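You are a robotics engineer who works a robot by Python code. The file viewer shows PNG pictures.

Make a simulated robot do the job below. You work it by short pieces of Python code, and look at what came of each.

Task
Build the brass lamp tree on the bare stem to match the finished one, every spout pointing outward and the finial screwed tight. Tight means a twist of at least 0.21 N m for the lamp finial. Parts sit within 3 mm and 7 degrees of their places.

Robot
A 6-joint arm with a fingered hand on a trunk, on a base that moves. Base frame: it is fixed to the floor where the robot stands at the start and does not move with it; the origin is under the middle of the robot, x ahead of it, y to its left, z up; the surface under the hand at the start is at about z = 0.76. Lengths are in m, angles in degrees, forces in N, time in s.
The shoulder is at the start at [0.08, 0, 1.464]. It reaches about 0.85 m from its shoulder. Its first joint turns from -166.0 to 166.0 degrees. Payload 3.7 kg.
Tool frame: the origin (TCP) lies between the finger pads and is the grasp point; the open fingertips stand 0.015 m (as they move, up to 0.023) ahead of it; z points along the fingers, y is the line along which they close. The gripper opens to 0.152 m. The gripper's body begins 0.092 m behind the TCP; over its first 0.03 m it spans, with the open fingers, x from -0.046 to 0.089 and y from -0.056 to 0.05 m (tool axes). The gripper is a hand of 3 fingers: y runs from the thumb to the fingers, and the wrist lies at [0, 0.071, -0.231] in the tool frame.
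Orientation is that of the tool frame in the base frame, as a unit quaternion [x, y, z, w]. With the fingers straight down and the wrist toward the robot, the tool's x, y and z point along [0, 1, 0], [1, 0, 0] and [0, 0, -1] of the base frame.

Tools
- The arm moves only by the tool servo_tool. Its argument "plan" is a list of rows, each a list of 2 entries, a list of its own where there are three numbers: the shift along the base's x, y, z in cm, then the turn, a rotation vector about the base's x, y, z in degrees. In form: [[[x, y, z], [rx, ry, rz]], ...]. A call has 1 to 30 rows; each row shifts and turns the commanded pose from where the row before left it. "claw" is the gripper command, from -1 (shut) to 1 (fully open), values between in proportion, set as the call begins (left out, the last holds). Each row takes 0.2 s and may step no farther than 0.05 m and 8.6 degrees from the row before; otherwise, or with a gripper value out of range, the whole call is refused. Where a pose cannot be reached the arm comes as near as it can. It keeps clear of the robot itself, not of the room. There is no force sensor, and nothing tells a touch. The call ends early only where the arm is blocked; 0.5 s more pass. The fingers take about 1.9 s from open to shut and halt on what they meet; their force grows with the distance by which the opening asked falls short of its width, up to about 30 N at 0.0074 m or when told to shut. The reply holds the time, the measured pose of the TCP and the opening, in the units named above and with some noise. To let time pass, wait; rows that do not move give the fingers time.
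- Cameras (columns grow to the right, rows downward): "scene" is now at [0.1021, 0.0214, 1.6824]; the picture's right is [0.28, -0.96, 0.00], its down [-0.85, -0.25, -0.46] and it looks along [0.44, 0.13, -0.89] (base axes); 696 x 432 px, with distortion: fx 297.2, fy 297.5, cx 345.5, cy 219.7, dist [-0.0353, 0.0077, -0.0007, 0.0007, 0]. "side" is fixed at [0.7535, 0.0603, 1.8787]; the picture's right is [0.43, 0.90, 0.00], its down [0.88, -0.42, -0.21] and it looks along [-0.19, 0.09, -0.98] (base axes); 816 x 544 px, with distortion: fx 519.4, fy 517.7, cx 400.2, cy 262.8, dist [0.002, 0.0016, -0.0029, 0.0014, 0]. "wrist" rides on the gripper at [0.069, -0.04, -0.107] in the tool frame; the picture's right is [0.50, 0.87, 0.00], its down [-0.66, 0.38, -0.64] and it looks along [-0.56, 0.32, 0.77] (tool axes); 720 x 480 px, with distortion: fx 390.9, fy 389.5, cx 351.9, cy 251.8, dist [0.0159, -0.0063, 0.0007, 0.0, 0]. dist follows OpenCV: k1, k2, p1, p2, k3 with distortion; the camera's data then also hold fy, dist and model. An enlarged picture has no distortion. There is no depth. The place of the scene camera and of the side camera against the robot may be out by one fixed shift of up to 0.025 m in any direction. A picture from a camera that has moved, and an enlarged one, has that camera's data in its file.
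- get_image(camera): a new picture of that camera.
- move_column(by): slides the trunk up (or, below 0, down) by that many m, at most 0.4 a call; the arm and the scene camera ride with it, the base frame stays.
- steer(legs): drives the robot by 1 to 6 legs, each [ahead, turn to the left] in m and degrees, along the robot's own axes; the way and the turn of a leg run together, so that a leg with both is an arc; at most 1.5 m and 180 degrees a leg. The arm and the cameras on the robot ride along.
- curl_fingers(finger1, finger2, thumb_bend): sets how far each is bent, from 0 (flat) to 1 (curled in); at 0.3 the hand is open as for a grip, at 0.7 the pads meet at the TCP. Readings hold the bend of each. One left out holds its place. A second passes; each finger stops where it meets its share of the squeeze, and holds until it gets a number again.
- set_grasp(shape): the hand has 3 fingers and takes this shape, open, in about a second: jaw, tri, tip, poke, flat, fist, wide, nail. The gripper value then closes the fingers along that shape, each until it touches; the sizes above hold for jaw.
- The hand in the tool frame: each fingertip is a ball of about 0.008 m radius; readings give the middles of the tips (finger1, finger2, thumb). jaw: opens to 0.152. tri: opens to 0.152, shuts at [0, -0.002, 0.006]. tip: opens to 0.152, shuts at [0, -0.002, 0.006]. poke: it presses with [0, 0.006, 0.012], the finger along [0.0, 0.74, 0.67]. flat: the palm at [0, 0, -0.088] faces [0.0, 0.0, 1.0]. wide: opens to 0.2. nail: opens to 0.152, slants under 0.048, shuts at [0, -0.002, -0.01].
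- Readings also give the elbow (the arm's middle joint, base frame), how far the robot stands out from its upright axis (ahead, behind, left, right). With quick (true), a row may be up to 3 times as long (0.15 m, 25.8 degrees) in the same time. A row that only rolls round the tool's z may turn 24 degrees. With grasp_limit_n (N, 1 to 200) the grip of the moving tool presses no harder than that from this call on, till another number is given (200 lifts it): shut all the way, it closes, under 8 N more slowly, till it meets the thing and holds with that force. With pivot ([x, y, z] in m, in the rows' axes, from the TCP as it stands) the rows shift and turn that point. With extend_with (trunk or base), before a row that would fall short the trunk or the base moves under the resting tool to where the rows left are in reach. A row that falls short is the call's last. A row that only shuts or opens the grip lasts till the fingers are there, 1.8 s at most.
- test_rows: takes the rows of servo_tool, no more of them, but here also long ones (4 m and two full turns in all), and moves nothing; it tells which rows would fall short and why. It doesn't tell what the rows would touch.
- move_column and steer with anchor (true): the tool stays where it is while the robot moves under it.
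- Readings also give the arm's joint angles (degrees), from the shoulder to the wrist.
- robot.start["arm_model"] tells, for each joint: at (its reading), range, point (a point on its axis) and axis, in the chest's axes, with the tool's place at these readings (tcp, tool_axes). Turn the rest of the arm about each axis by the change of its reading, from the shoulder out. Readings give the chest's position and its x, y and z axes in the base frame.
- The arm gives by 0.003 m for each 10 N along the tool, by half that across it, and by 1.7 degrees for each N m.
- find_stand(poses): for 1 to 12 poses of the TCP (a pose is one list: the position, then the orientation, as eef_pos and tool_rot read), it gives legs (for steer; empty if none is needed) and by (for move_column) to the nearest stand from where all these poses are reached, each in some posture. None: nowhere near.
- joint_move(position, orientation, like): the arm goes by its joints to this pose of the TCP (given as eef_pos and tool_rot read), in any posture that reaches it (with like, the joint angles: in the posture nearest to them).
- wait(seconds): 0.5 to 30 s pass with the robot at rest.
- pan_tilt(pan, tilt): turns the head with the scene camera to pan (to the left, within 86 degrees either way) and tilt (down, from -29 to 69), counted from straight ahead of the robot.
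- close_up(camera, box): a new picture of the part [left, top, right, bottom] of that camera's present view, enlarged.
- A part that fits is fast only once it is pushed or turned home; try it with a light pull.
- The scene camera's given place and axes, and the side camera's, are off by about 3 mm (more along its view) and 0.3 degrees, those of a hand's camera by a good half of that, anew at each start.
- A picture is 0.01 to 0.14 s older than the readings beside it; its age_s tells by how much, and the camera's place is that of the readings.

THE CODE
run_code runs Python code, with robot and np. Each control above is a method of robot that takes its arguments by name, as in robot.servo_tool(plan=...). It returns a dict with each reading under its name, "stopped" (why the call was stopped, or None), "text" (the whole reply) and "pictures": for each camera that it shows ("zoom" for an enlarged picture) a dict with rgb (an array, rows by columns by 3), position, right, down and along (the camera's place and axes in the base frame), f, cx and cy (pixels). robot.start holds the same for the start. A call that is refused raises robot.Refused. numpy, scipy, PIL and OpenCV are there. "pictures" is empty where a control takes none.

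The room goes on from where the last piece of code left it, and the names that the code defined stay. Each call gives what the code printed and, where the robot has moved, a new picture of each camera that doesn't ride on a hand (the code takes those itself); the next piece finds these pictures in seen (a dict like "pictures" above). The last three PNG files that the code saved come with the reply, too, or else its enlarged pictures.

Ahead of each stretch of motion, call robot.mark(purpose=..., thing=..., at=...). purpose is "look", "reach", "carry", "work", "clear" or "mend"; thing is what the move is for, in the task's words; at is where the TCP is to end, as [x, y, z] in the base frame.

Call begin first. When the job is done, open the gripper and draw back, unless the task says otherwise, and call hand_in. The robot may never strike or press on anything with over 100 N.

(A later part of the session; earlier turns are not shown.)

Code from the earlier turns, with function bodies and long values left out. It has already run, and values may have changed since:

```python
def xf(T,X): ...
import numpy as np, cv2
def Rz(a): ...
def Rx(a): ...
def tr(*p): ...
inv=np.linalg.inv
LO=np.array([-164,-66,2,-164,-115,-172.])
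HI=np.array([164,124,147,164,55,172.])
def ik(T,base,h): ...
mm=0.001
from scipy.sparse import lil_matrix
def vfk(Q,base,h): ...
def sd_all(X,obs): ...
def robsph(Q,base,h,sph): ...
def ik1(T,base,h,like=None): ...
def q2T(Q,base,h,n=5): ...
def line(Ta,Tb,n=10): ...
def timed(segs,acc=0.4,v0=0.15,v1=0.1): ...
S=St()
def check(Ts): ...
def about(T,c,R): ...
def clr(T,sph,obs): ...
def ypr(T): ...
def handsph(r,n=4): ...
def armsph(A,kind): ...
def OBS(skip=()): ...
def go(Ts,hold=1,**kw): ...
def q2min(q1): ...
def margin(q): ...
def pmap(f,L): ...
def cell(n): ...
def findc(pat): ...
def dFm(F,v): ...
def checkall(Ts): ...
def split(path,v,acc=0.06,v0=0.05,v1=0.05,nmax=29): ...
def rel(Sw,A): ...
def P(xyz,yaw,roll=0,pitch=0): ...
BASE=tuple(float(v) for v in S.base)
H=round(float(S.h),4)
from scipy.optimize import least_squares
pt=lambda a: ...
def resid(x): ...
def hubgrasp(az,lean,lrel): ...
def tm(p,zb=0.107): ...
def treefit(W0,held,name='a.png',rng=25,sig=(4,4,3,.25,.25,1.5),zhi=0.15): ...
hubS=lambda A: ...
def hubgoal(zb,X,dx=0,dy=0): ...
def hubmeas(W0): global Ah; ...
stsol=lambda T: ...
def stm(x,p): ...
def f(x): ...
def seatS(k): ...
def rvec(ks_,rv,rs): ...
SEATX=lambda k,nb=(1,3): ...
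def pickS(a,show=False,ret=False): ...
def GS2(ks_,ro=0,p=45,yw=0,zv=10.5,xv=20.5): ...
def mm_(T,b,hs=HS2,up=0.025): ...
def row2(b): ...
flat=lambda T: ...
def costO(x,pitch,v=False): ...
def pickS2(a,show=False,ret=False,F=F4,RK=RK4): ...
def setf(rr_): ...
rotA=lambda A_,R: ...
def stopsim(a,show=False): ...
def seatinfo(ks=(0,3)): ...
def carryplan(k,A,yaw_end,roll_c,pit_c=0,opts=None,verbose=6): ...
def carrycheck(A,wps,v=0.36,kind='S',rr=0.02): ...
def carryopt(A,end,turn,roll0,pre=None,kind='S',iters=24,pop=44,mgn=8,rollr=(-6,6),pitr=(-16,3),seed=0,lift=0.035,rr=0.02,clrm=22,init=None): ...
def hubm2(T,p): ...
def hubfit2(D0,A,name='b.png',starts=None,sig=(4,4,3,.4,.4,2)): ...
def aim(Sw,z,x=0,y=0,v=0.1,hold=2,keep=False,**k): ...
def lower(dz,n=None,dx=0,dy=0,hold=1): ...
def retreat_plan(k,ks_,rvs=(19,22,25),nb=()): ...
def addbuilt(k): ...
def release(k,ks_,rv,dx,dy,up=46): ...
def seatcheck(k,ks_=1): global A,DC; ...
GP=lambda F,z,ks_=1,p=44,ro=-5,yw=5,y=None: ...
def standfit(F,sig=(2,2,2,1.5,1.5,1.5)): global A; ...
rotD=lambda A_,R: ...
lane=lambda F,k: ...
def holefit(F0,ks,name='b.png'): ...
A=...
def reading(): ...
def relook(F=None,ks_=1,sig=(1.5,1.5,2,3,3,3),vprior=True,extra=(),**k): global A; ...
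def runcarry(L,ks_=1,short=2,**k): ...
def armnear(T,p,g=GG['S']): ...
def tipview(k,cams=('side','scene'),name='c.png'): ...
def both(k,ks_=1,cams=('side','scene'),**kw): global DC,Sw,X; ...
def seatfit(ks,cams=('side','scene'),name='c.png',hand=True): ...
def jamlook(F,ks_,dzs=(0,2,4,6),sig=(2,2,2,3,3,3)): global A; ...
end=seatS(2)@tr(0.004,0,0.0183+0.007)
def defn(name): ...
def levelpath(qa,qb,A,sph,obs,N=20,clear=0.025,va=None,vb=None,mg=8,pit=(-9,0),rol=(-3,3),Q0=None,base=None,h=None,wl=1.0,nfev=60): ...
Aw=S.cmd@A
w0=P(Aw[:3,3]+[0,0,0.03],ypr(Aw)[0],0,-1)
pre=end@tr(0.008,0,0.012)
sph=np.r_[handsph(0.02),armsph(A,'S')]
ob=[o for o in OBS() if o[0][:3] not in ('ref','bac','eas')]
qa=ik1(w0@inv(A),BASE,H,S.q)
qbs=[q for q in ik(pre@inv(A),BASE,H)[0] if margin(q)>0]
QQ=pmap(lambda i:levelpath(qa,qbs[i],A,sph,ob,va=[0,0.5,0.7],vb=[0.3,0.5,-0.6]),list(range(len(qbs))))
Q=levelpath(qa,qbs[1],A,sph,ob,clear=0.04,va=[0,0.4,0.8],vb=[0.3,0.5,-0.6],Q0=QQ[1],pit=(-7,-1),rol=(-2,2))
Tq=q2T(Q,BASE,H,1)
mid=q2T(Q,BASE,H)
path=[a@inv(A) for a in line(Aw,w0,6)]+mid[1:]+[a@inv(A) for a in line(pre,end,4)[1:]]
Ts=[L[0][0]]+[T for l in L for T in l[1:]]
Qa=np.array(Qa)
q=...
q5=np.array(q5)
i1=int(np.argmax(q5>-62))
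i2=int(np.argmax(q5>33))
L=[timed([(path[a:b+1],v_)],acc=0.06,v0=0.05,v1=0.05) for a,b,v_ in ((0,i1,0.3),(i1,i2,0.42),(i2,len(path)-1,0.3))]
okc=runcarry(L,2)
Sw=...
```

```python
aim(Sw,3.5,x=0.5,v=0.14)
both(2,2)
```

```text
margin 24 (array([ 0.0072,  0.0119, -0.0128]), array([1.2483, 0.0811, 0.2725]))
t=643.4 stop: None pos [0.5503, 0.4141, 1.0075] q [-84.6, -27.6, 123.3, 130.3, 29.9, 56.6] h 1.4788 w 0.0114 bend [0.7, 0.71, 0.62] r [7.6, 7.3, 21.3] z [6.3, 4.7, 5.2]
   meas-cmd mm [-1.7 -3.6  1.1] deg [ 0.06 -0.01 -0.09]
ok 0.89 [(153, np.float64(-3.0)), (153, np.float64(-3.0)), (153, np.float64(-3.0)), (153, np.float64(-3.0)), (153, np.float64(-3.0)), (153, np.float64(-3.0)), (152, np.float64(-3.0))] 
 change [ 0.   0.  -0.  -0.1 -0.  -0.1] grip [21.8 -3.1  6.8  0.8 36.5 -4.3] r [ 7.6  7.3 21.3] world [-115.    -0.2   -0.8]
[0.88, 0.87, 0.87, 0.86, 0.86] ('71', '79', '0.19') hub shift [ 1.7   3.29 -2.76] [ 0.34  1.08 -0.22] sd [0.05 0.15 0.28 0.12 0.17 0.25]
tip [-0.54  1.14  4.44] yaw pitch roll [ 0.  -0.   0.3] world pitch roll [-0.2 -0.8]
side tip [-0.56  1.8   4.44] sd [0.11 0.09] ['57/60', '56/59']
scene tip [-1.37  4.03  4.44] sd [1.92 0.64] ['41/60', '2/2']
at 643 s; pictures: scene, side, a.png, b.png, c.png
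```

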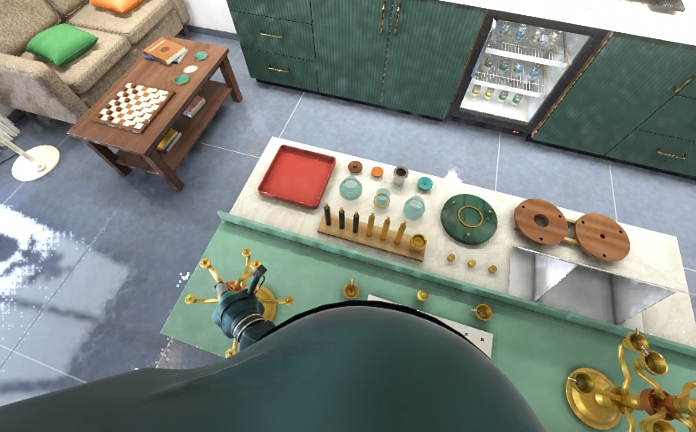

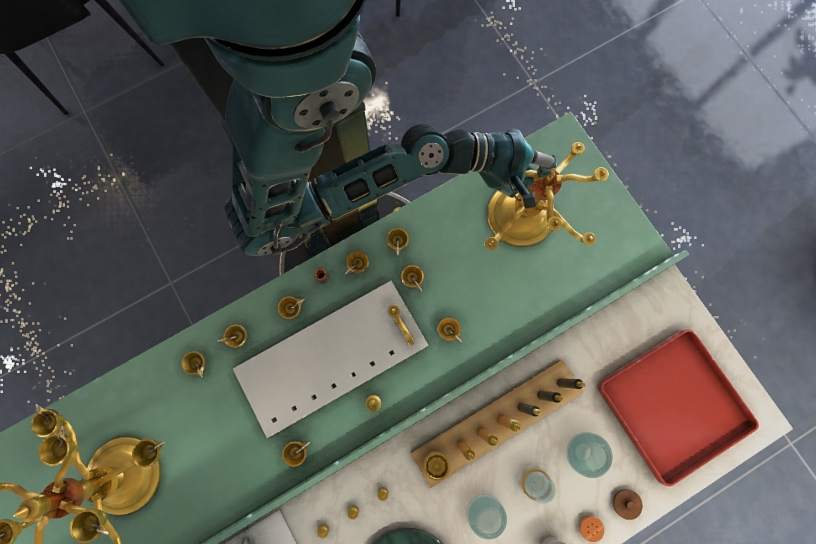

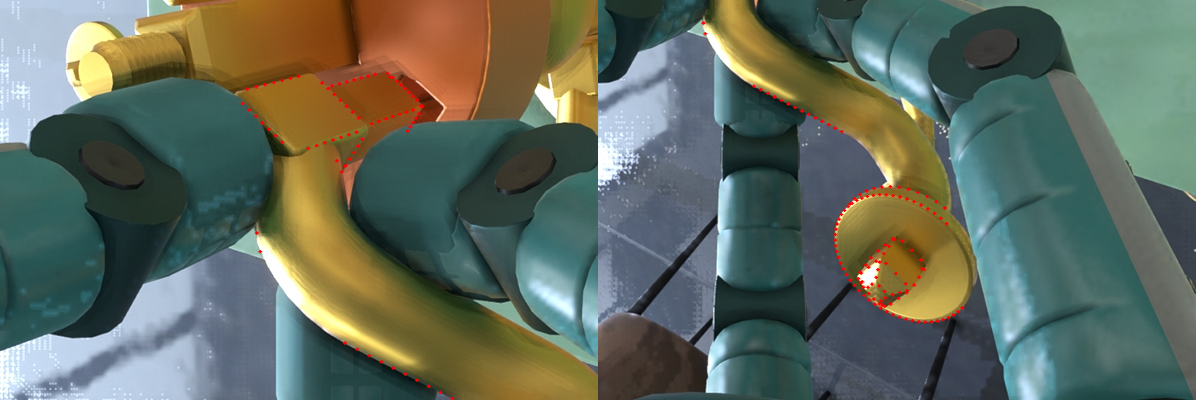

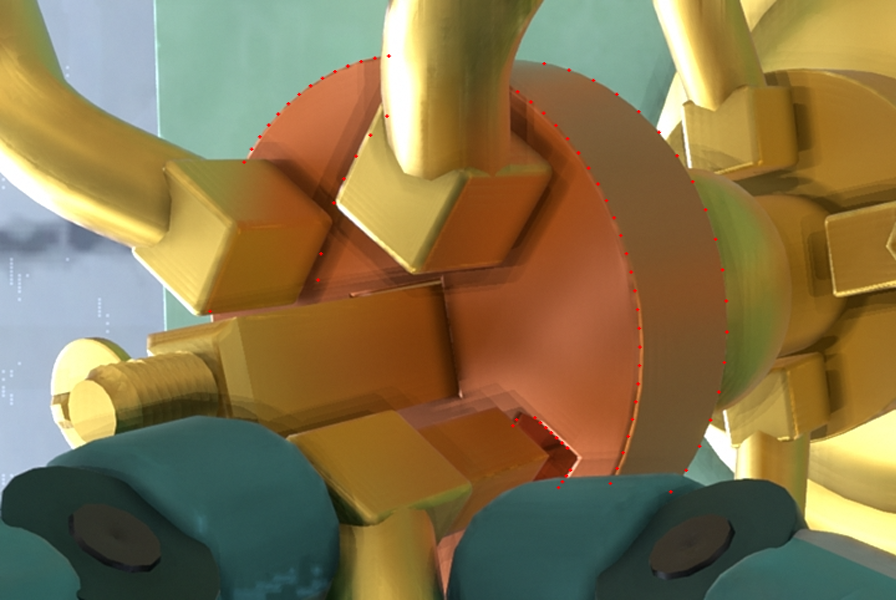

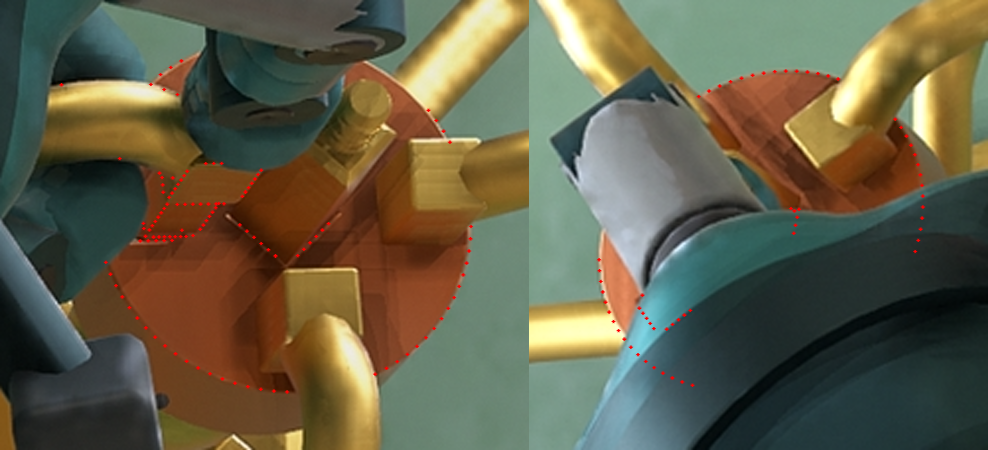

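```python
T0=S.cmd;T1=dFm(Sw,[0.6,-1.5,-2.0])@T0;T2=dFm(Sw,[0.6,-1.5,-10.5])@T0
r=go(line(T0,T1,2)+line(T1,T2,3)[1:],hold=1)
both(2,2,cams=('side',))
```

```text
t=645.1 stop: None pos [0.5481, 0.4142, 1.0023] q [-85.6, -27.7, 121.5, 125.1, 29.0, 62.2] h 1.4788 w 0.0127 bend [0.7, 0.71, 0.63] r [9.4, 7.3, 23.3] z [5.8, 4.7, 7.2]
   meas-cmd mm [-2.1 -3.6  6.3] deg [ 0.87 -0.26  0.09]
ok 0.87 [(182, np.float64(-2.3)), (182, np.float64(-2.3)), (177, np.float64(-2.3)), (177, np.float64(-2.3)), (177, np.float64(-2.3)), (177, np.float64(-2.3)), (177, np.float64(-2.3))] 
 change [-1.1 -0.2  1.2 -1.1 -1.1  0.4] grip [23.  -3.2  5.   0.5 37.6 -3.2] r [ 9.4  7.3 23.3] world [-114.6   -1.3   -1.9]
[0.84, 0.84, 0.46, 0.4, 0.21] ('72', '84', '0.20') hub shift [ 2.04  3.54 -9.07] [-0.23  0.64 -0.59] sd [0.04 0.14 0.26 0.12 0.18 0.24]
tip [-0.24 -1.17  1.37] yaw pitch roll [ 0.8 -0.8 -1.4] world pitch roll [-1.3 -1.9]
side tip [-0.37 -1.1   1.37] sd [0.09 0.08] ['60/64', '62/75']
at 645 s; pictures: scene, side, a.png, b.png, c.png
```

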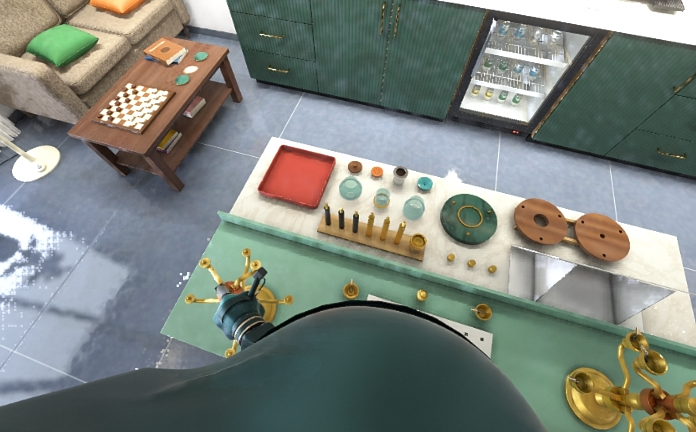

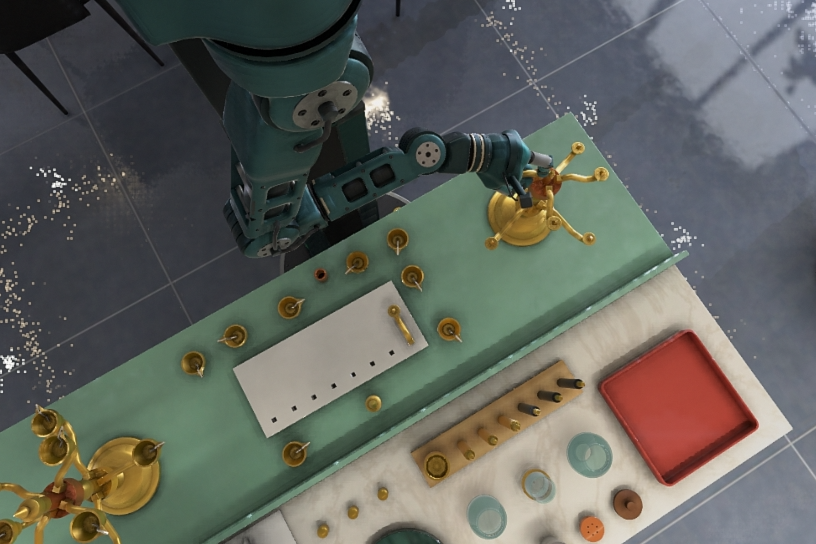

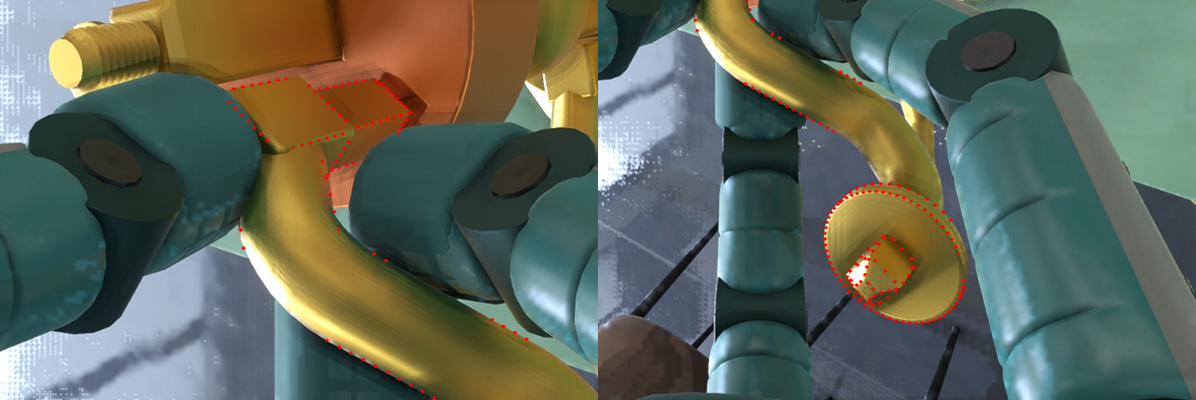

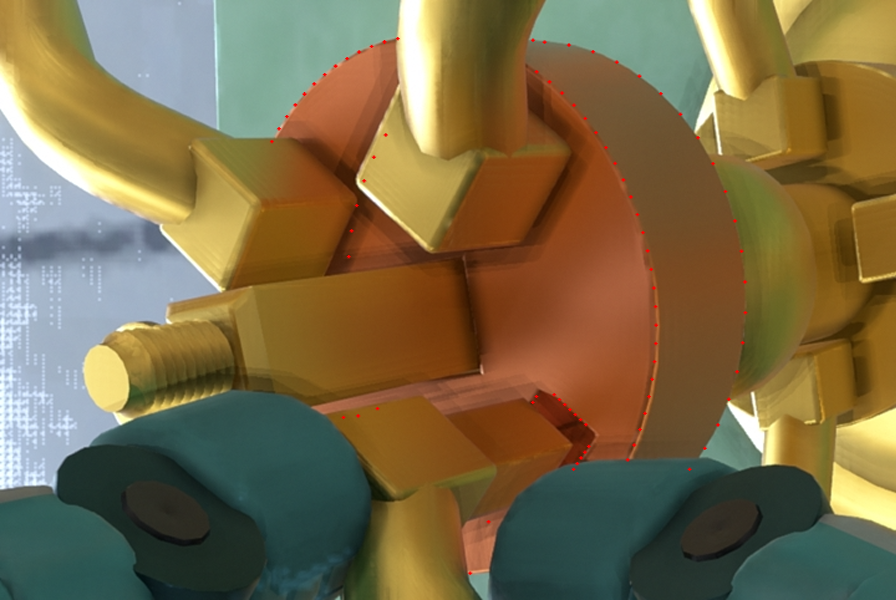

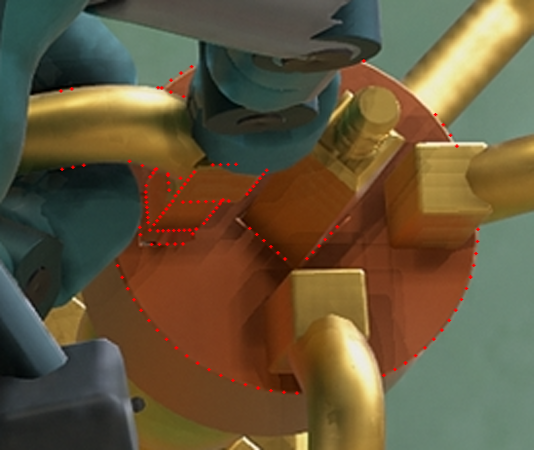

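```python
T0=S.cmd;T1=dFm(Sw,[0,0,6])@T0;T2=dFm(Sw,[0.1,1.5,8.3])@T0
r=go(line(T0,T1,3)+line(T1,T2,2)[1:],hold=1)
both(2,2,cams=('side',))
```

```text
t=646.4 stop: None pos [0.5507, 0.4138, 1.0047] q [-84.9, -27.8, 122.7, 128.8, 29.6, 58.3] h 1.4794 w 0.0128 bend [0.69, 0.71, 0.64] r [9.2, 6.5, 21.9] z [5.8, 6.6, 7.6]
   meas-cmd mm [-0.9 -3.3  0.5] deg [ 0.18 -0.1  -0.25]
ok 0.85 [(166, np.float64(-1.8)), (166, np.float64(-1.8)), (166, np.float64(-1.8)), (166, np.float64(-1.8)), (166, np.float64(-1.8)), (166, np.float64(-1.8)), (166, np.float64(-1.8))] 
 change [ 0.  -0.5 -1.8 -1.5  0.8  0.2] grip [22.9 -2.9  7.1  0.3 36.8 -1.8] r [ 9.2  6.5 21.9] world [-114.5   -0.5   -3.4]
[0.81, 0.54, 0.52, 0.42, 0.15] ('70', '84', '0.28') hub shift [ 2.57  3.58 -2.36] [ 0.37  0.61 -0.62] sd [0.05 0.15 0.27 0.12 0.17 0.25]
tip [-0.18 -1.09  1.42] yaw pitch roll [ 0.9 -0.6 -2.7] world pitch roll [-0.5 -3.4]
side tip [-0.39 -0.89  1.42] sd [0.13 0.1 ] ['57/61', '52/64']
at 646 s; pictures: scene, side, a.png, b.png, c.png
```

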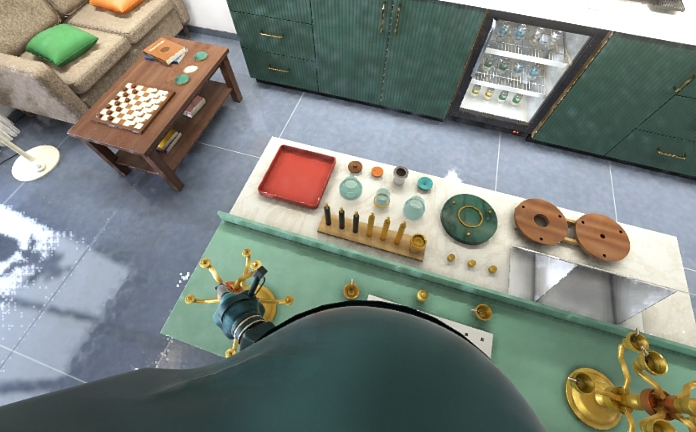

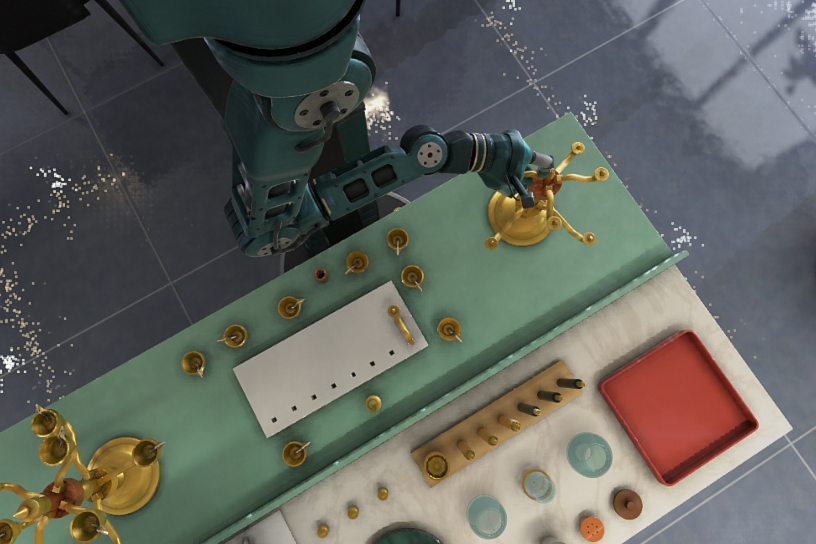

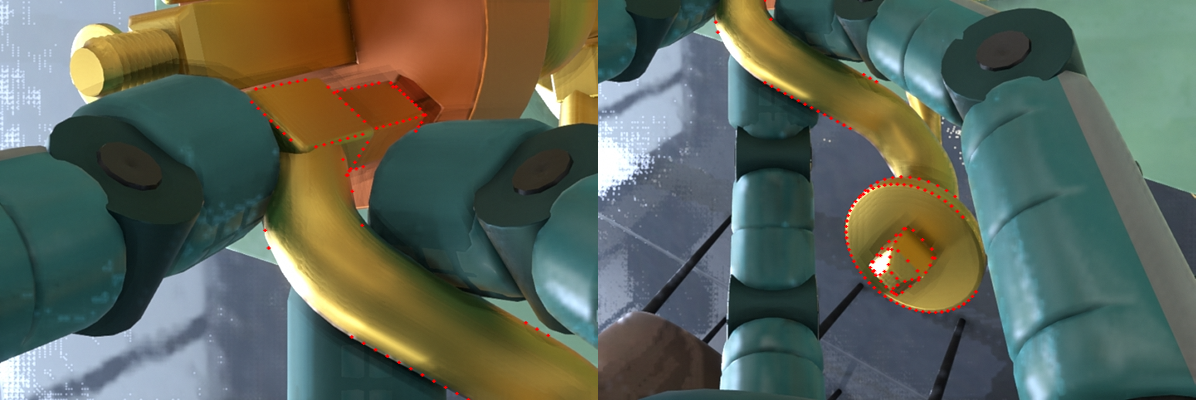

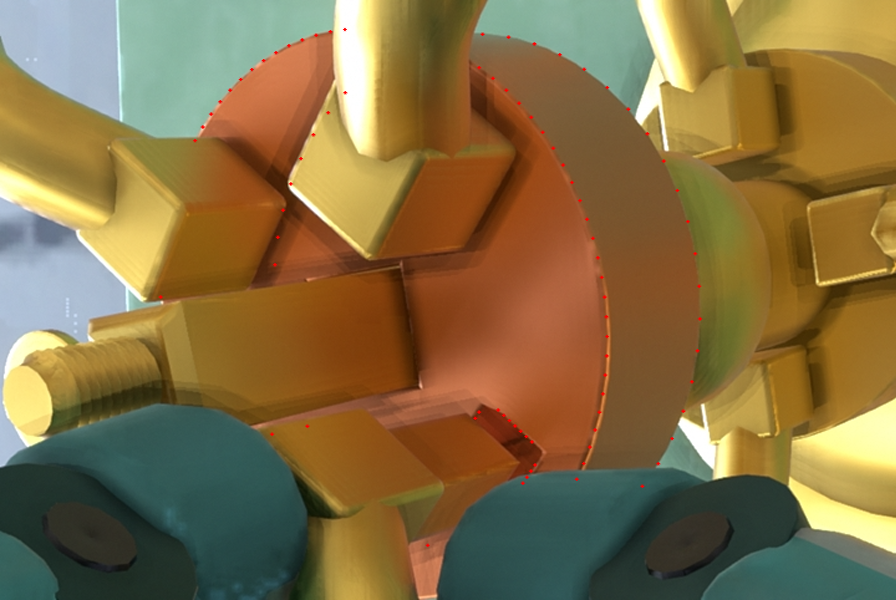

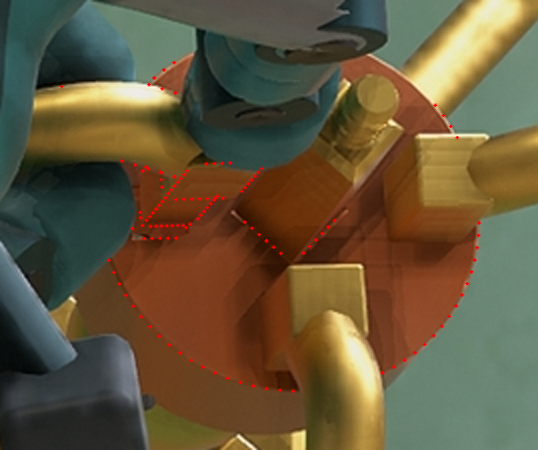

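```python
Aw=S.cmd@A;R_=Sw[:3,:3];T=about(S.cmd,xf(Aw,[0.015,0,0.02])[0],R_@Rz(-0.7)@Rx(2.6)@R_.T)
r=go([S.cmd,tr(0,0,0.0012)@line(S.cmd,T,2)[1],tr(0,0,0.0018)@T],hold=2)
both(2,2,cams=('side',))
```

```text
t=647.6 stop: None pos [0.5496, 0.4141, 1.007] q [-88.2, -27.2, 122.7, 124.7, 33.4, 60.1] h 1.4795 w 0.0124 bend [0.69, 0.7, 0.64] r [9.3, 6.5, 21.9] z [7.3, 6.6, 7.6]
   meas-cmd mm [-2.  -3.   1.1] deg [ 0.41 -0.13  0.01]
ok 0.86 [(169, np.float64(-1.1)), (169, np.float64(-1.1)), (169, np.float64(-1.1)), (167, np.float64(-1.1)), (167, np.float64(-1.1)), (165, np.float64(-1.1)), (165, np.float64(-1.1))] 
 change [ 0.5 -1.  -1.  -2.7 -0.9 -0.3] grip [22.5 -2.2  7.6  0.6 37.7  1. ] r [ 9.3  6.5 21.9] world [-115.5   -1.4   -3.5]
[0.86, 0.86, 0.82, 0.81, 0.76] ('70', '78', '0.40') hub shift [ 2.81  4.14 -2.95] [-0.32  1.29 -0.56] sd [0.08 0.21 0.39 0.16 0.2  0.29]
tip [ 1.26 -1.11  2.46] yaw pitch roll [-0.2 -0.6 -2.5] world pitch roll [-1.4 -3.5]
side tip [ 0.52 -0.63  2.46] sd [0.13 0.09] ['62/66', '51/70']
at 648 s; pictures: scene, side, a.png, b.png, c.png
```

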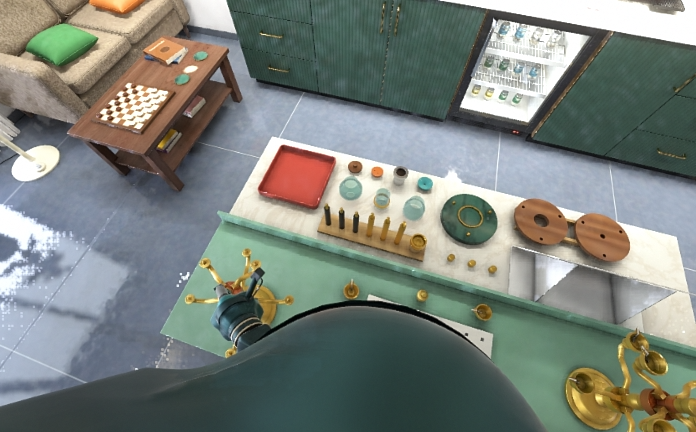

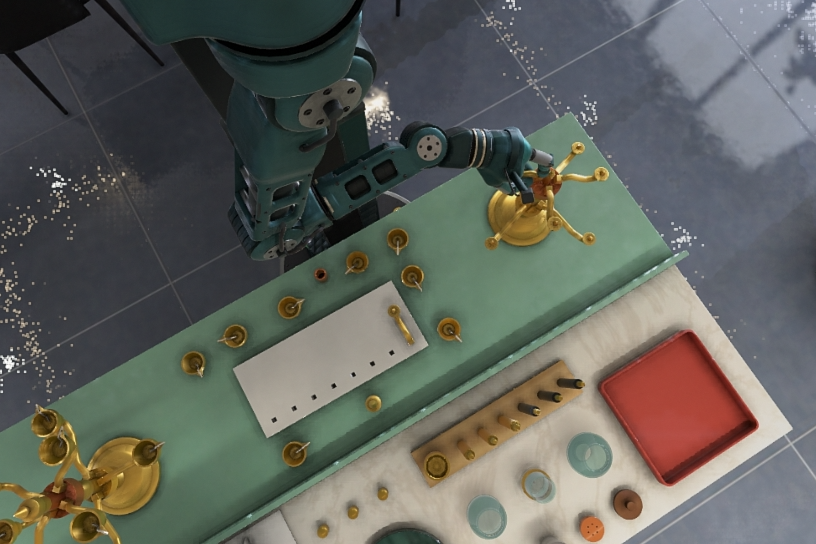

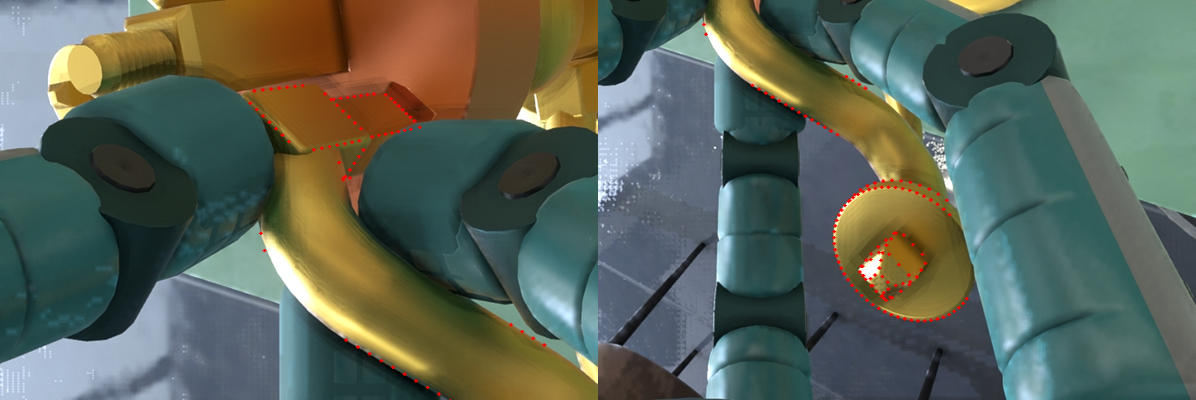

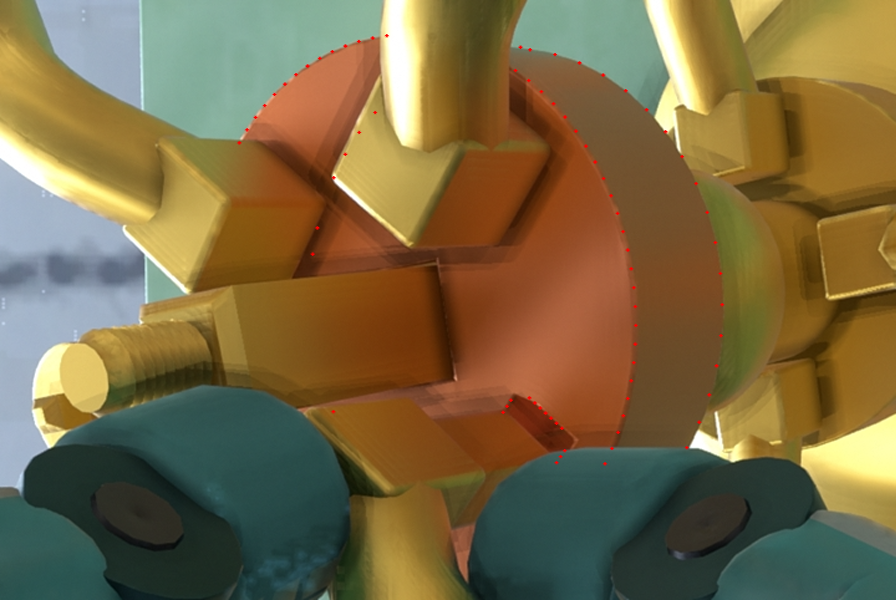

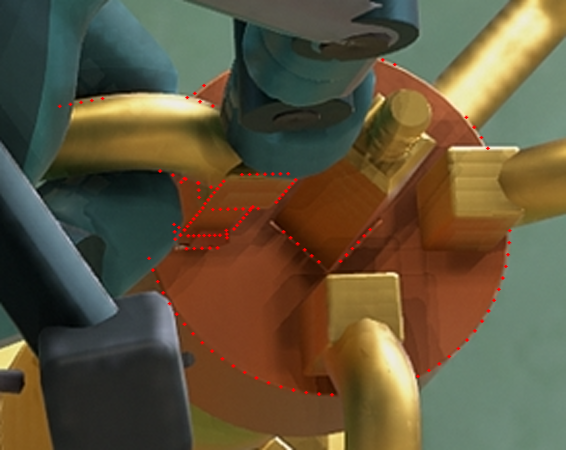

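```python
r=go(line(S.cmd,dFm(Sw,[-0.7,1.4,0.3])@S.cmd,2),hold=2)
both(2,2,cams=('side',))
```

```text
t=648.5 stop: None pos [0.5525, 0.4146, 1.0066] q [-87.6, -27.2, 122.6, 125.1, 32.9, 59.6] h 1.4795 w 0.0124 bend [0.69, 0.71, 0.64] r [9.3, 6.5, 21.9] z [7.3, 6.6, 7.6]
   meas-cmd mm [-0.7 -2.6  0.4] deg [ 0.33 -0.    0.04]
ok 0.84 [(162, np.float64(-1.3)), (159, np.float64(-1.3)), (159, np.float64(-1.3)), (156, np.float64(-1.3)), (154, np.float64(-1.3)), (152, np.float64(-1.3)), (152, np.float64(-1.3))] 
 change [-0.3  0.4 -0.1 -0.2  0.2 -0.4] grip [22.8 -2.4  7.8  1.  37.4  1.2] r [ 9.3  6.5 21.9] world [-115.9   -1.2   -3.7]
[0.9, 0.9, 0.89, 0.89, 0.89] ('65', '71', '0.20') hub shift [ 2.9   3.79 -1.52] [0.07 1.05 0.24] sd [0.07 0.17 0.34 0.12 0.18 0.28]
tip [-0.11  0.1   1.35] yaw pitch roll [-1.4 -0.8 -2.7] world pitch roll [-1.2 -3.7]
side tip [-0.18  0.68  1.35] sd [0.12 0.07] ['59/60', '67/71']
at 649 s; pictures: scene, side, a.png, b.png, c.png
```

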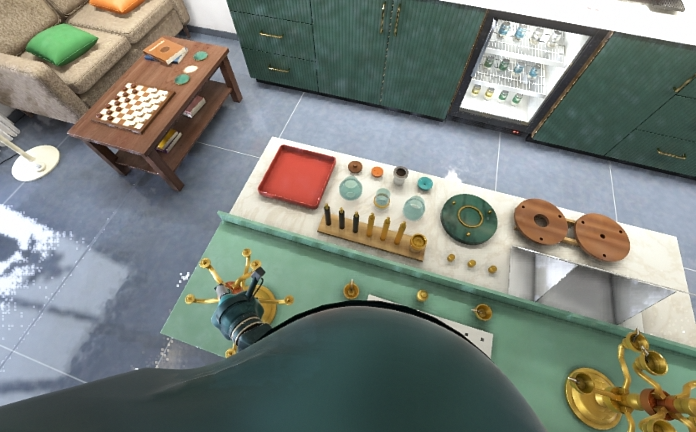

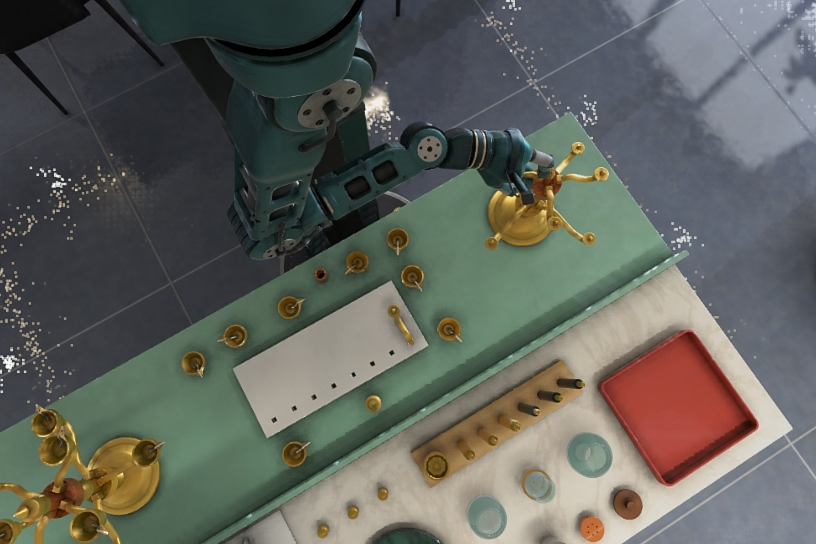

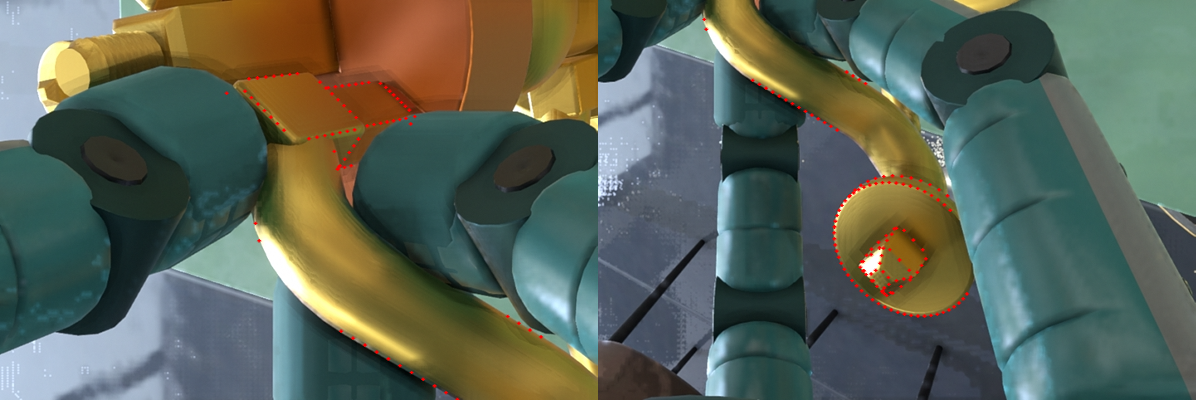

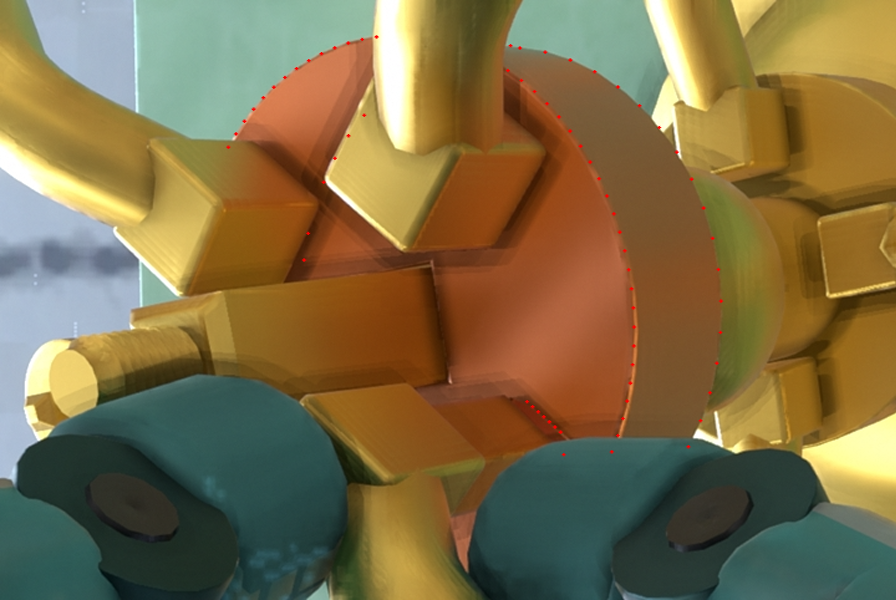

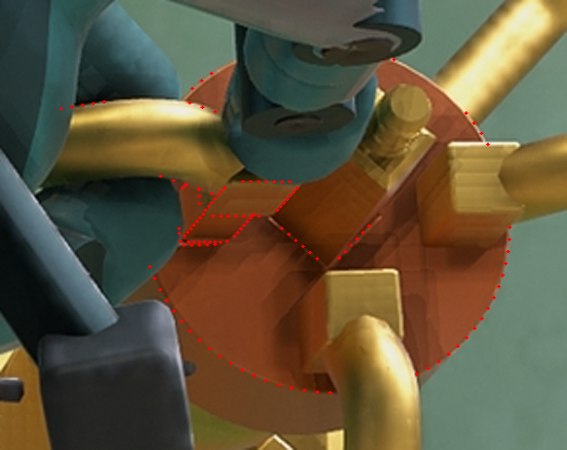

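```python
r=lower(5,dx=0.2)
both(2,2,cams=('side',))
```

```text
t=649.2 stop: None pos [0.5517, 0.4146, 1.0007] q [-87.5, -27.1, 121.5, 123.8, 32.2, 61.2] h 1.4795 w 0.0122 bend [0.69, 0.71, 0.64] r [8.6, 6.5, 21.9] z [7.3, 6.6, 7.6]
   meas-cmd mm [-1.3 -2.4 -0.5] deg [ 0.33 -0.    0.04]
ok 0.84 [(151, np.float64(-1.7)), (151, np.float64(-1.7)), (151, np.float64(-1.7)), (151, np.float64(-1.7)), (149, np.float64(-1.7)), (147, np.float64(-1.7)), (144, np.float64(-1.7))] 
 change [ 0.3 -0.1  0.2  0.2 -1.   0.7] grip [22.6 -2.5  7.2  0.3 38.4  1. ] r [ 8.6  6.5 21.9] world [-115.2   -2.1   -3.5]
[0.86, 0.86, 0.84, 0.84, 0.81] ('61', '69', '0.26') hub shift [ 2.62  3.59 -2.22] [-0.    1.14  0.4 ] sd [0.07 0.16 0.31 0.14 0.2  0.27]
tip [ 0.46  0.14 -2.77] yaw pitch roll [-0.8 -1.7 -2.5] world pitch roll [-2.1 -3.5]
side tip [ 0.41  1.03 -2.77] sd [0.13 0.08] ['56/62', '54/62']
at 649 s; pictures: scene, side, a.png, b.png, c.png
```

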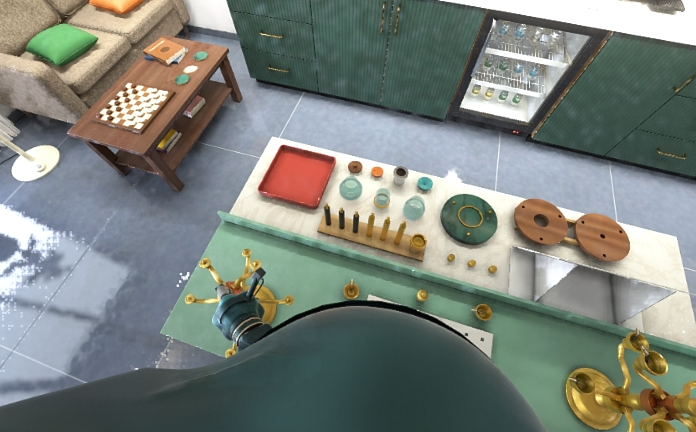

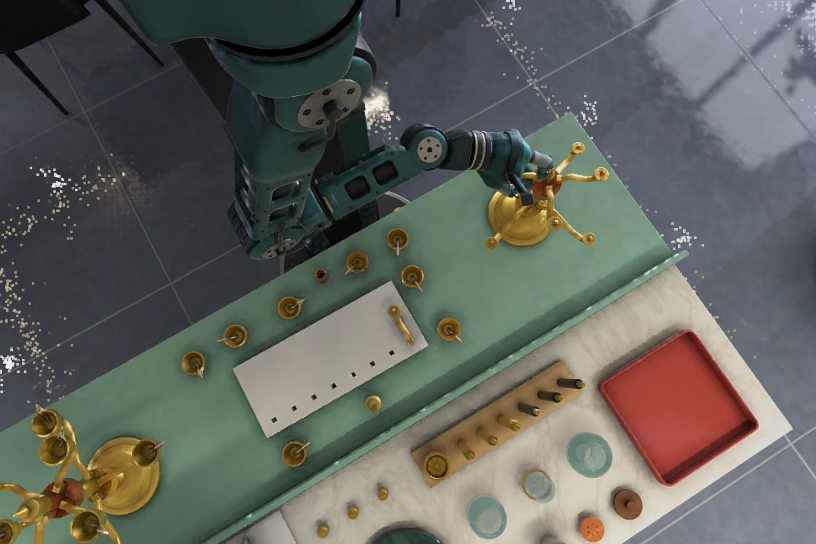

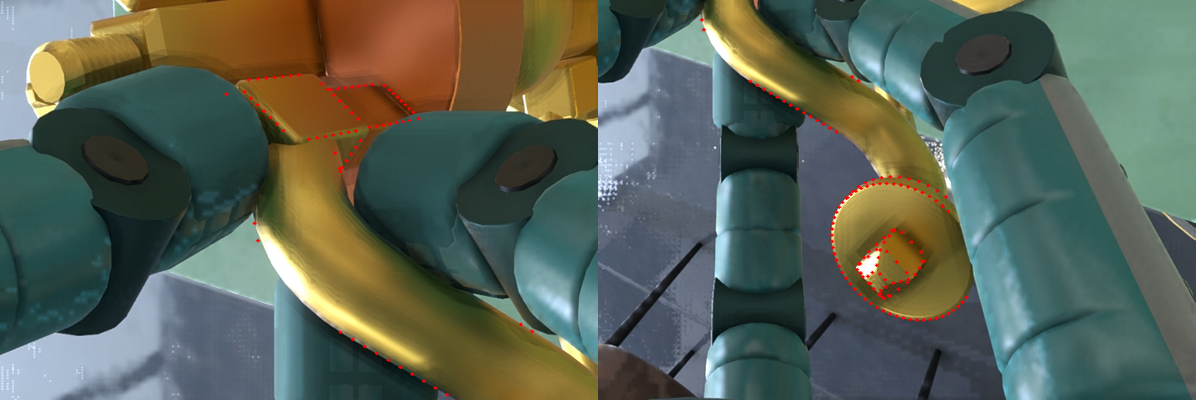

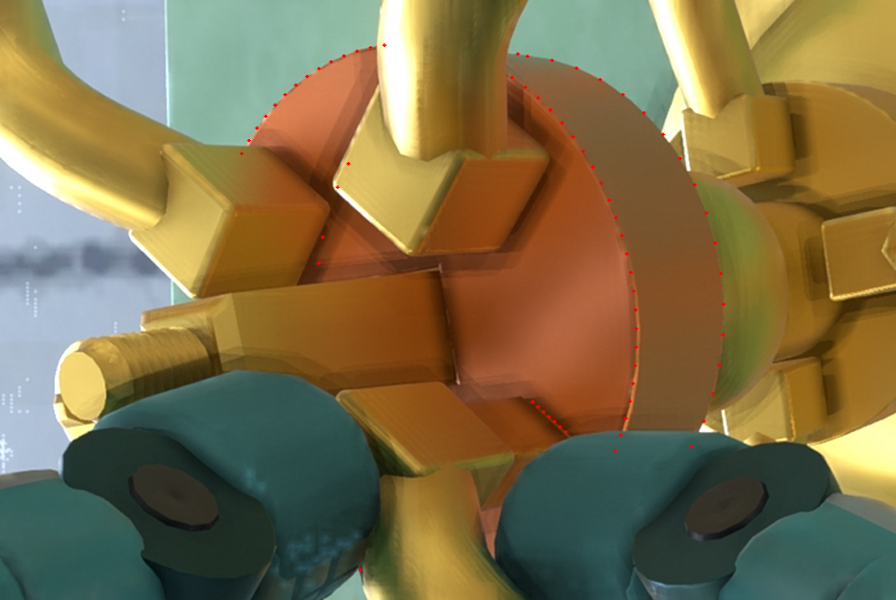

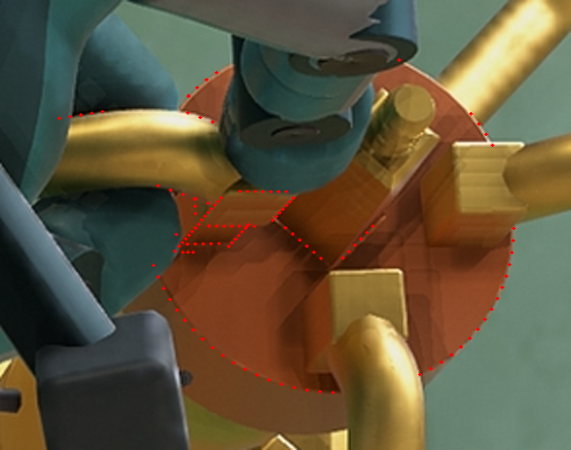

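```python
r=lower(13,dx=0.9,dy=-1.3)
both(2,2,cams=('side',),tenon=None)
```

```text
t=650.6 stop: None pos [0.5495, 0.4142, 0.9879] q [-88.3, -27.0, 118.7, 119.5, 31.5, 66.2] h 1.4795 w 0.0122 bend [0.69, 0.71, 0.64] r [8.6, 5.6, 21.9] z [7.3, 6.4, 7.6]
   meas-cmd mm [-1.7 -2.5 -0.3] deg [ 0.33 -0.04  0.14]
ok 0.85 [(135, np.float64(-1.6)), (135, np.float64(-1.6)), (135, np.float64(-1.6)), (135, np.float64(-1.6)), (135, np.float64(-1.6)), (135, np.float64(-1.6)), (135, np.float64(-1.6))] 
 change [-0.2  0.7  0.5  2.5  0.9  0.2] grip [22.7 -2.9  7.2  0.1 37.5 -1.6] r [ 8.6  5.6 21.9] world [-115.    -1.3   -1. ]
[0.82, 0.82, 0.82, 0.82, 0.82] ('67', '79', '0.25') hub shift [ 2.63  3.28 -2.01] [0.08 1.19 0.63] sd [0.05 0.12 0.2  0.12 0.18 0.22]
tip [  0.59   0.23 -15.57] yaw pitch roll [-0.9 -0.8  0.1] world pitch roll [-1.3 -1. ]
side tip [  0.59   0.55 -15.57] sd [0.13 0.09] ['61/64', '38/47']
at 651 s; pictures: scene, side, a.png, b.png, c.png
```

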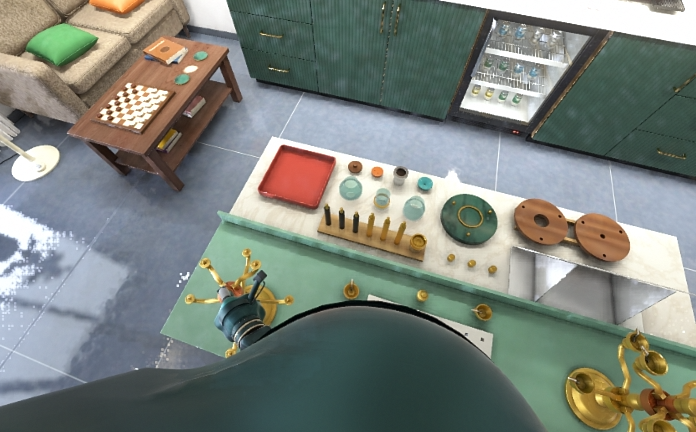

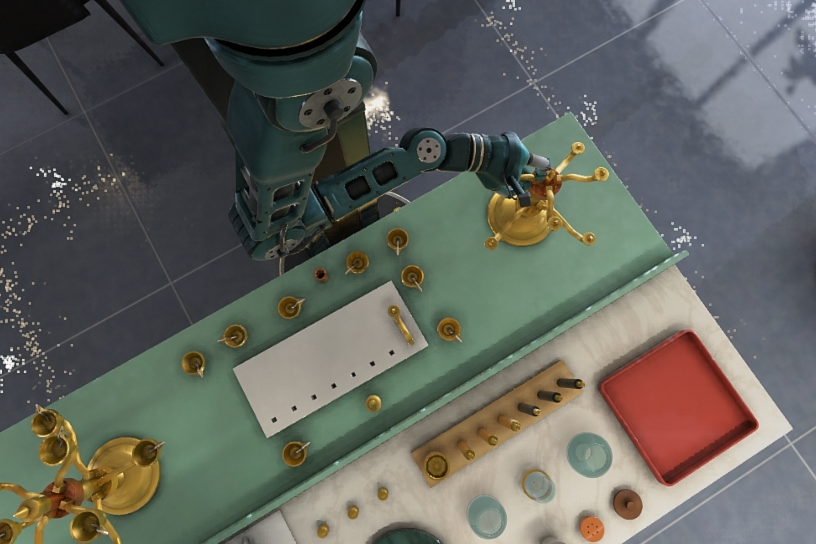

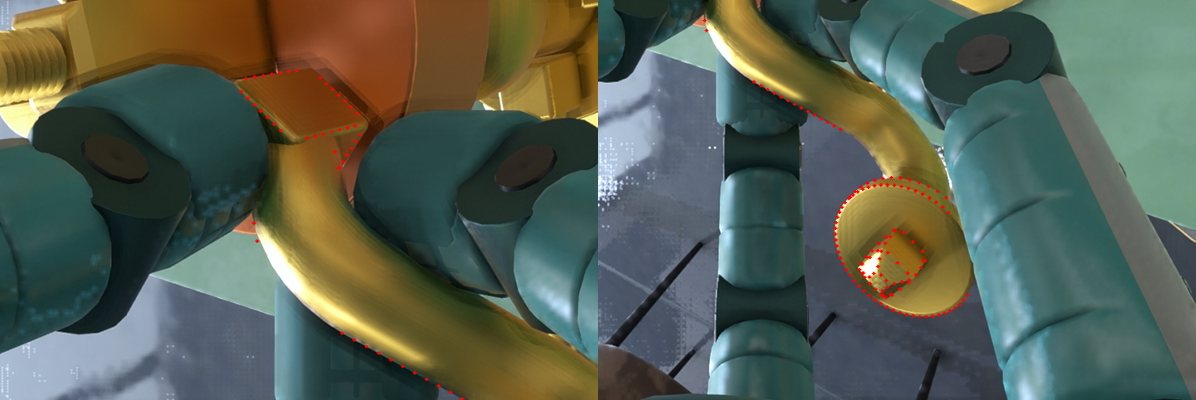

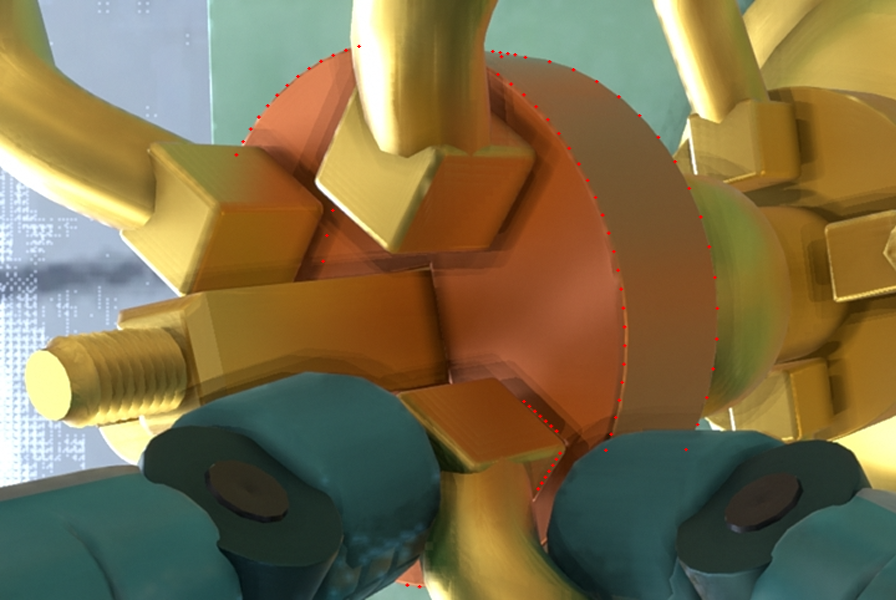

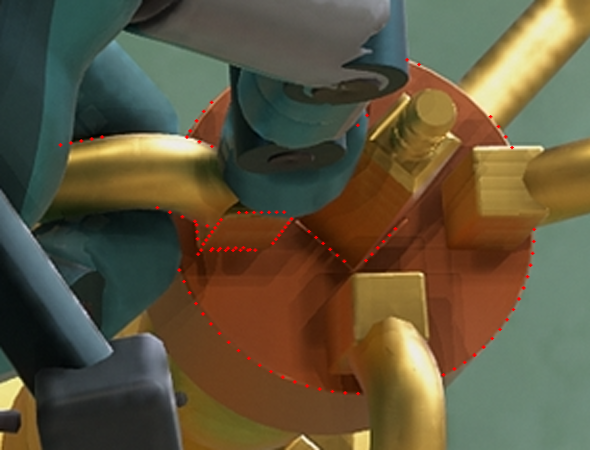

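```python
r=lower(4.6,dx=0.1)
both(2,2,cams=('side',),tenon=None)
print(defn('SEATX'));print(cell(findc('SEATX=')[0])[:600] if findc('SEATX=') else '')
rp=retreat_plan(2,2,rvs=(22,25),nb=(1,))
```

```text
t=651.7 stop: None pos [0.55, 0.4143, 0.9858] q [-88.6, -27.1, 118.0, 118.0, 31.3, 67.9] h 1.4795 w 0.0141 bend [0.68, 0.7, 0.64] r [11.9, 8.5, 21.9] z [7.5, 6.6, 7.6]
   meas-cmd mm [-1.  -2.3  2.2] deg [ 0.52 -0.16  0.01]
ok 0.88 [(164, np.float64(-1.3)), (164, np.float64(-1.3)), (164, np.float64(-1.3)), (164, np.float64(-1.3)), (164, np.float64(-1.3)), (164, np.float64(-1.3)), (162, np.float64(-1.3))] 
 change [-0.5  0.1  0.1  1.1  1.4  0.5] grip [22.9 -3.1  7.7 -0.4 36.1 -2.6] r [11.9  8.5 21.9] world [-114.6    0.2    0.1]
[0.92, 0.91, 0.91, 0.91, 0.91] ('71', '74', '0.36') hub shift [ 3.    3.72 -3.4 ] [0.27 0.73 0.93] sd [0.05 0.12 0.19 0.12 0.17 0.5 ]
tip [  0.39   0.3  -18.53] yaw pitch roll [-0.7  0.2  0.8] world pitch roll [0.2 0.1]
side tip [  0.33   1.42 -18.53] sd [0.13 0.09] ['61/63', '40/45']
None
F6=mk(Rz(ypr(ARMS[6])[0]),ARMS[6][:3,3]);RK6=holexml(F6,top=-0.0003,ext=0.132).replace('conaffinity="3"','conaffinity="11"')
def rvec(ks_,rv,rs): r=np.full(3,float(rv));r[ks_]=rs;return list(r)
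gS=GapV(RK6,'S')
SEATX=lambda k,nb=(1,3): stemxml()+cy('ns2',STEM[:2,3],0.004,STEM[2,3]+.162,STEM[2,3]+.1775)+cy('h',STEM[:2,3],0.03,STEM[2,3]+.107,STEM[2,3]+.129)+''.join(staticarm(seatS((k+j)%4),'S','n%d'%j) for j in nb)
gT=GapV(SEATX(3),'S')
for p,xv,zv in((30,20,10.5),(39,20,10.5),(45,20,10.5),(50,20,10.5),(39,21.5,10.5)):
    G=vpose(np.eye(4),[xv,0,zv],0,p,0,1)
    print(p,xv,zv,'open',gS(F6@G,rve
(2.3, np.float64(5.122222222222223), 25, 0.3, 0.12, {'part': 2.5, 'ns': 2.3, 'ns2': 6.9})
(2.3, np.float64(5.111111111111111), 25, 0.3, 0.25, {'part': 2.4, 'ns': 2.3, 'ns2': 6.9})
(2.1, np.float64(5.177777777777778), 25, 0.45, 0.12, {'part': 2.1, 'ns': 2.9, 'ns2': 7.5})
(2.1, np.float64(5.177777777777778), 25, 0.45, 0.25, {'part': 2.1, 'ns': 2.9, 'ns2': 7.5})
at 652 s; pictures: scene, side, a.png, b.png, c.png
```

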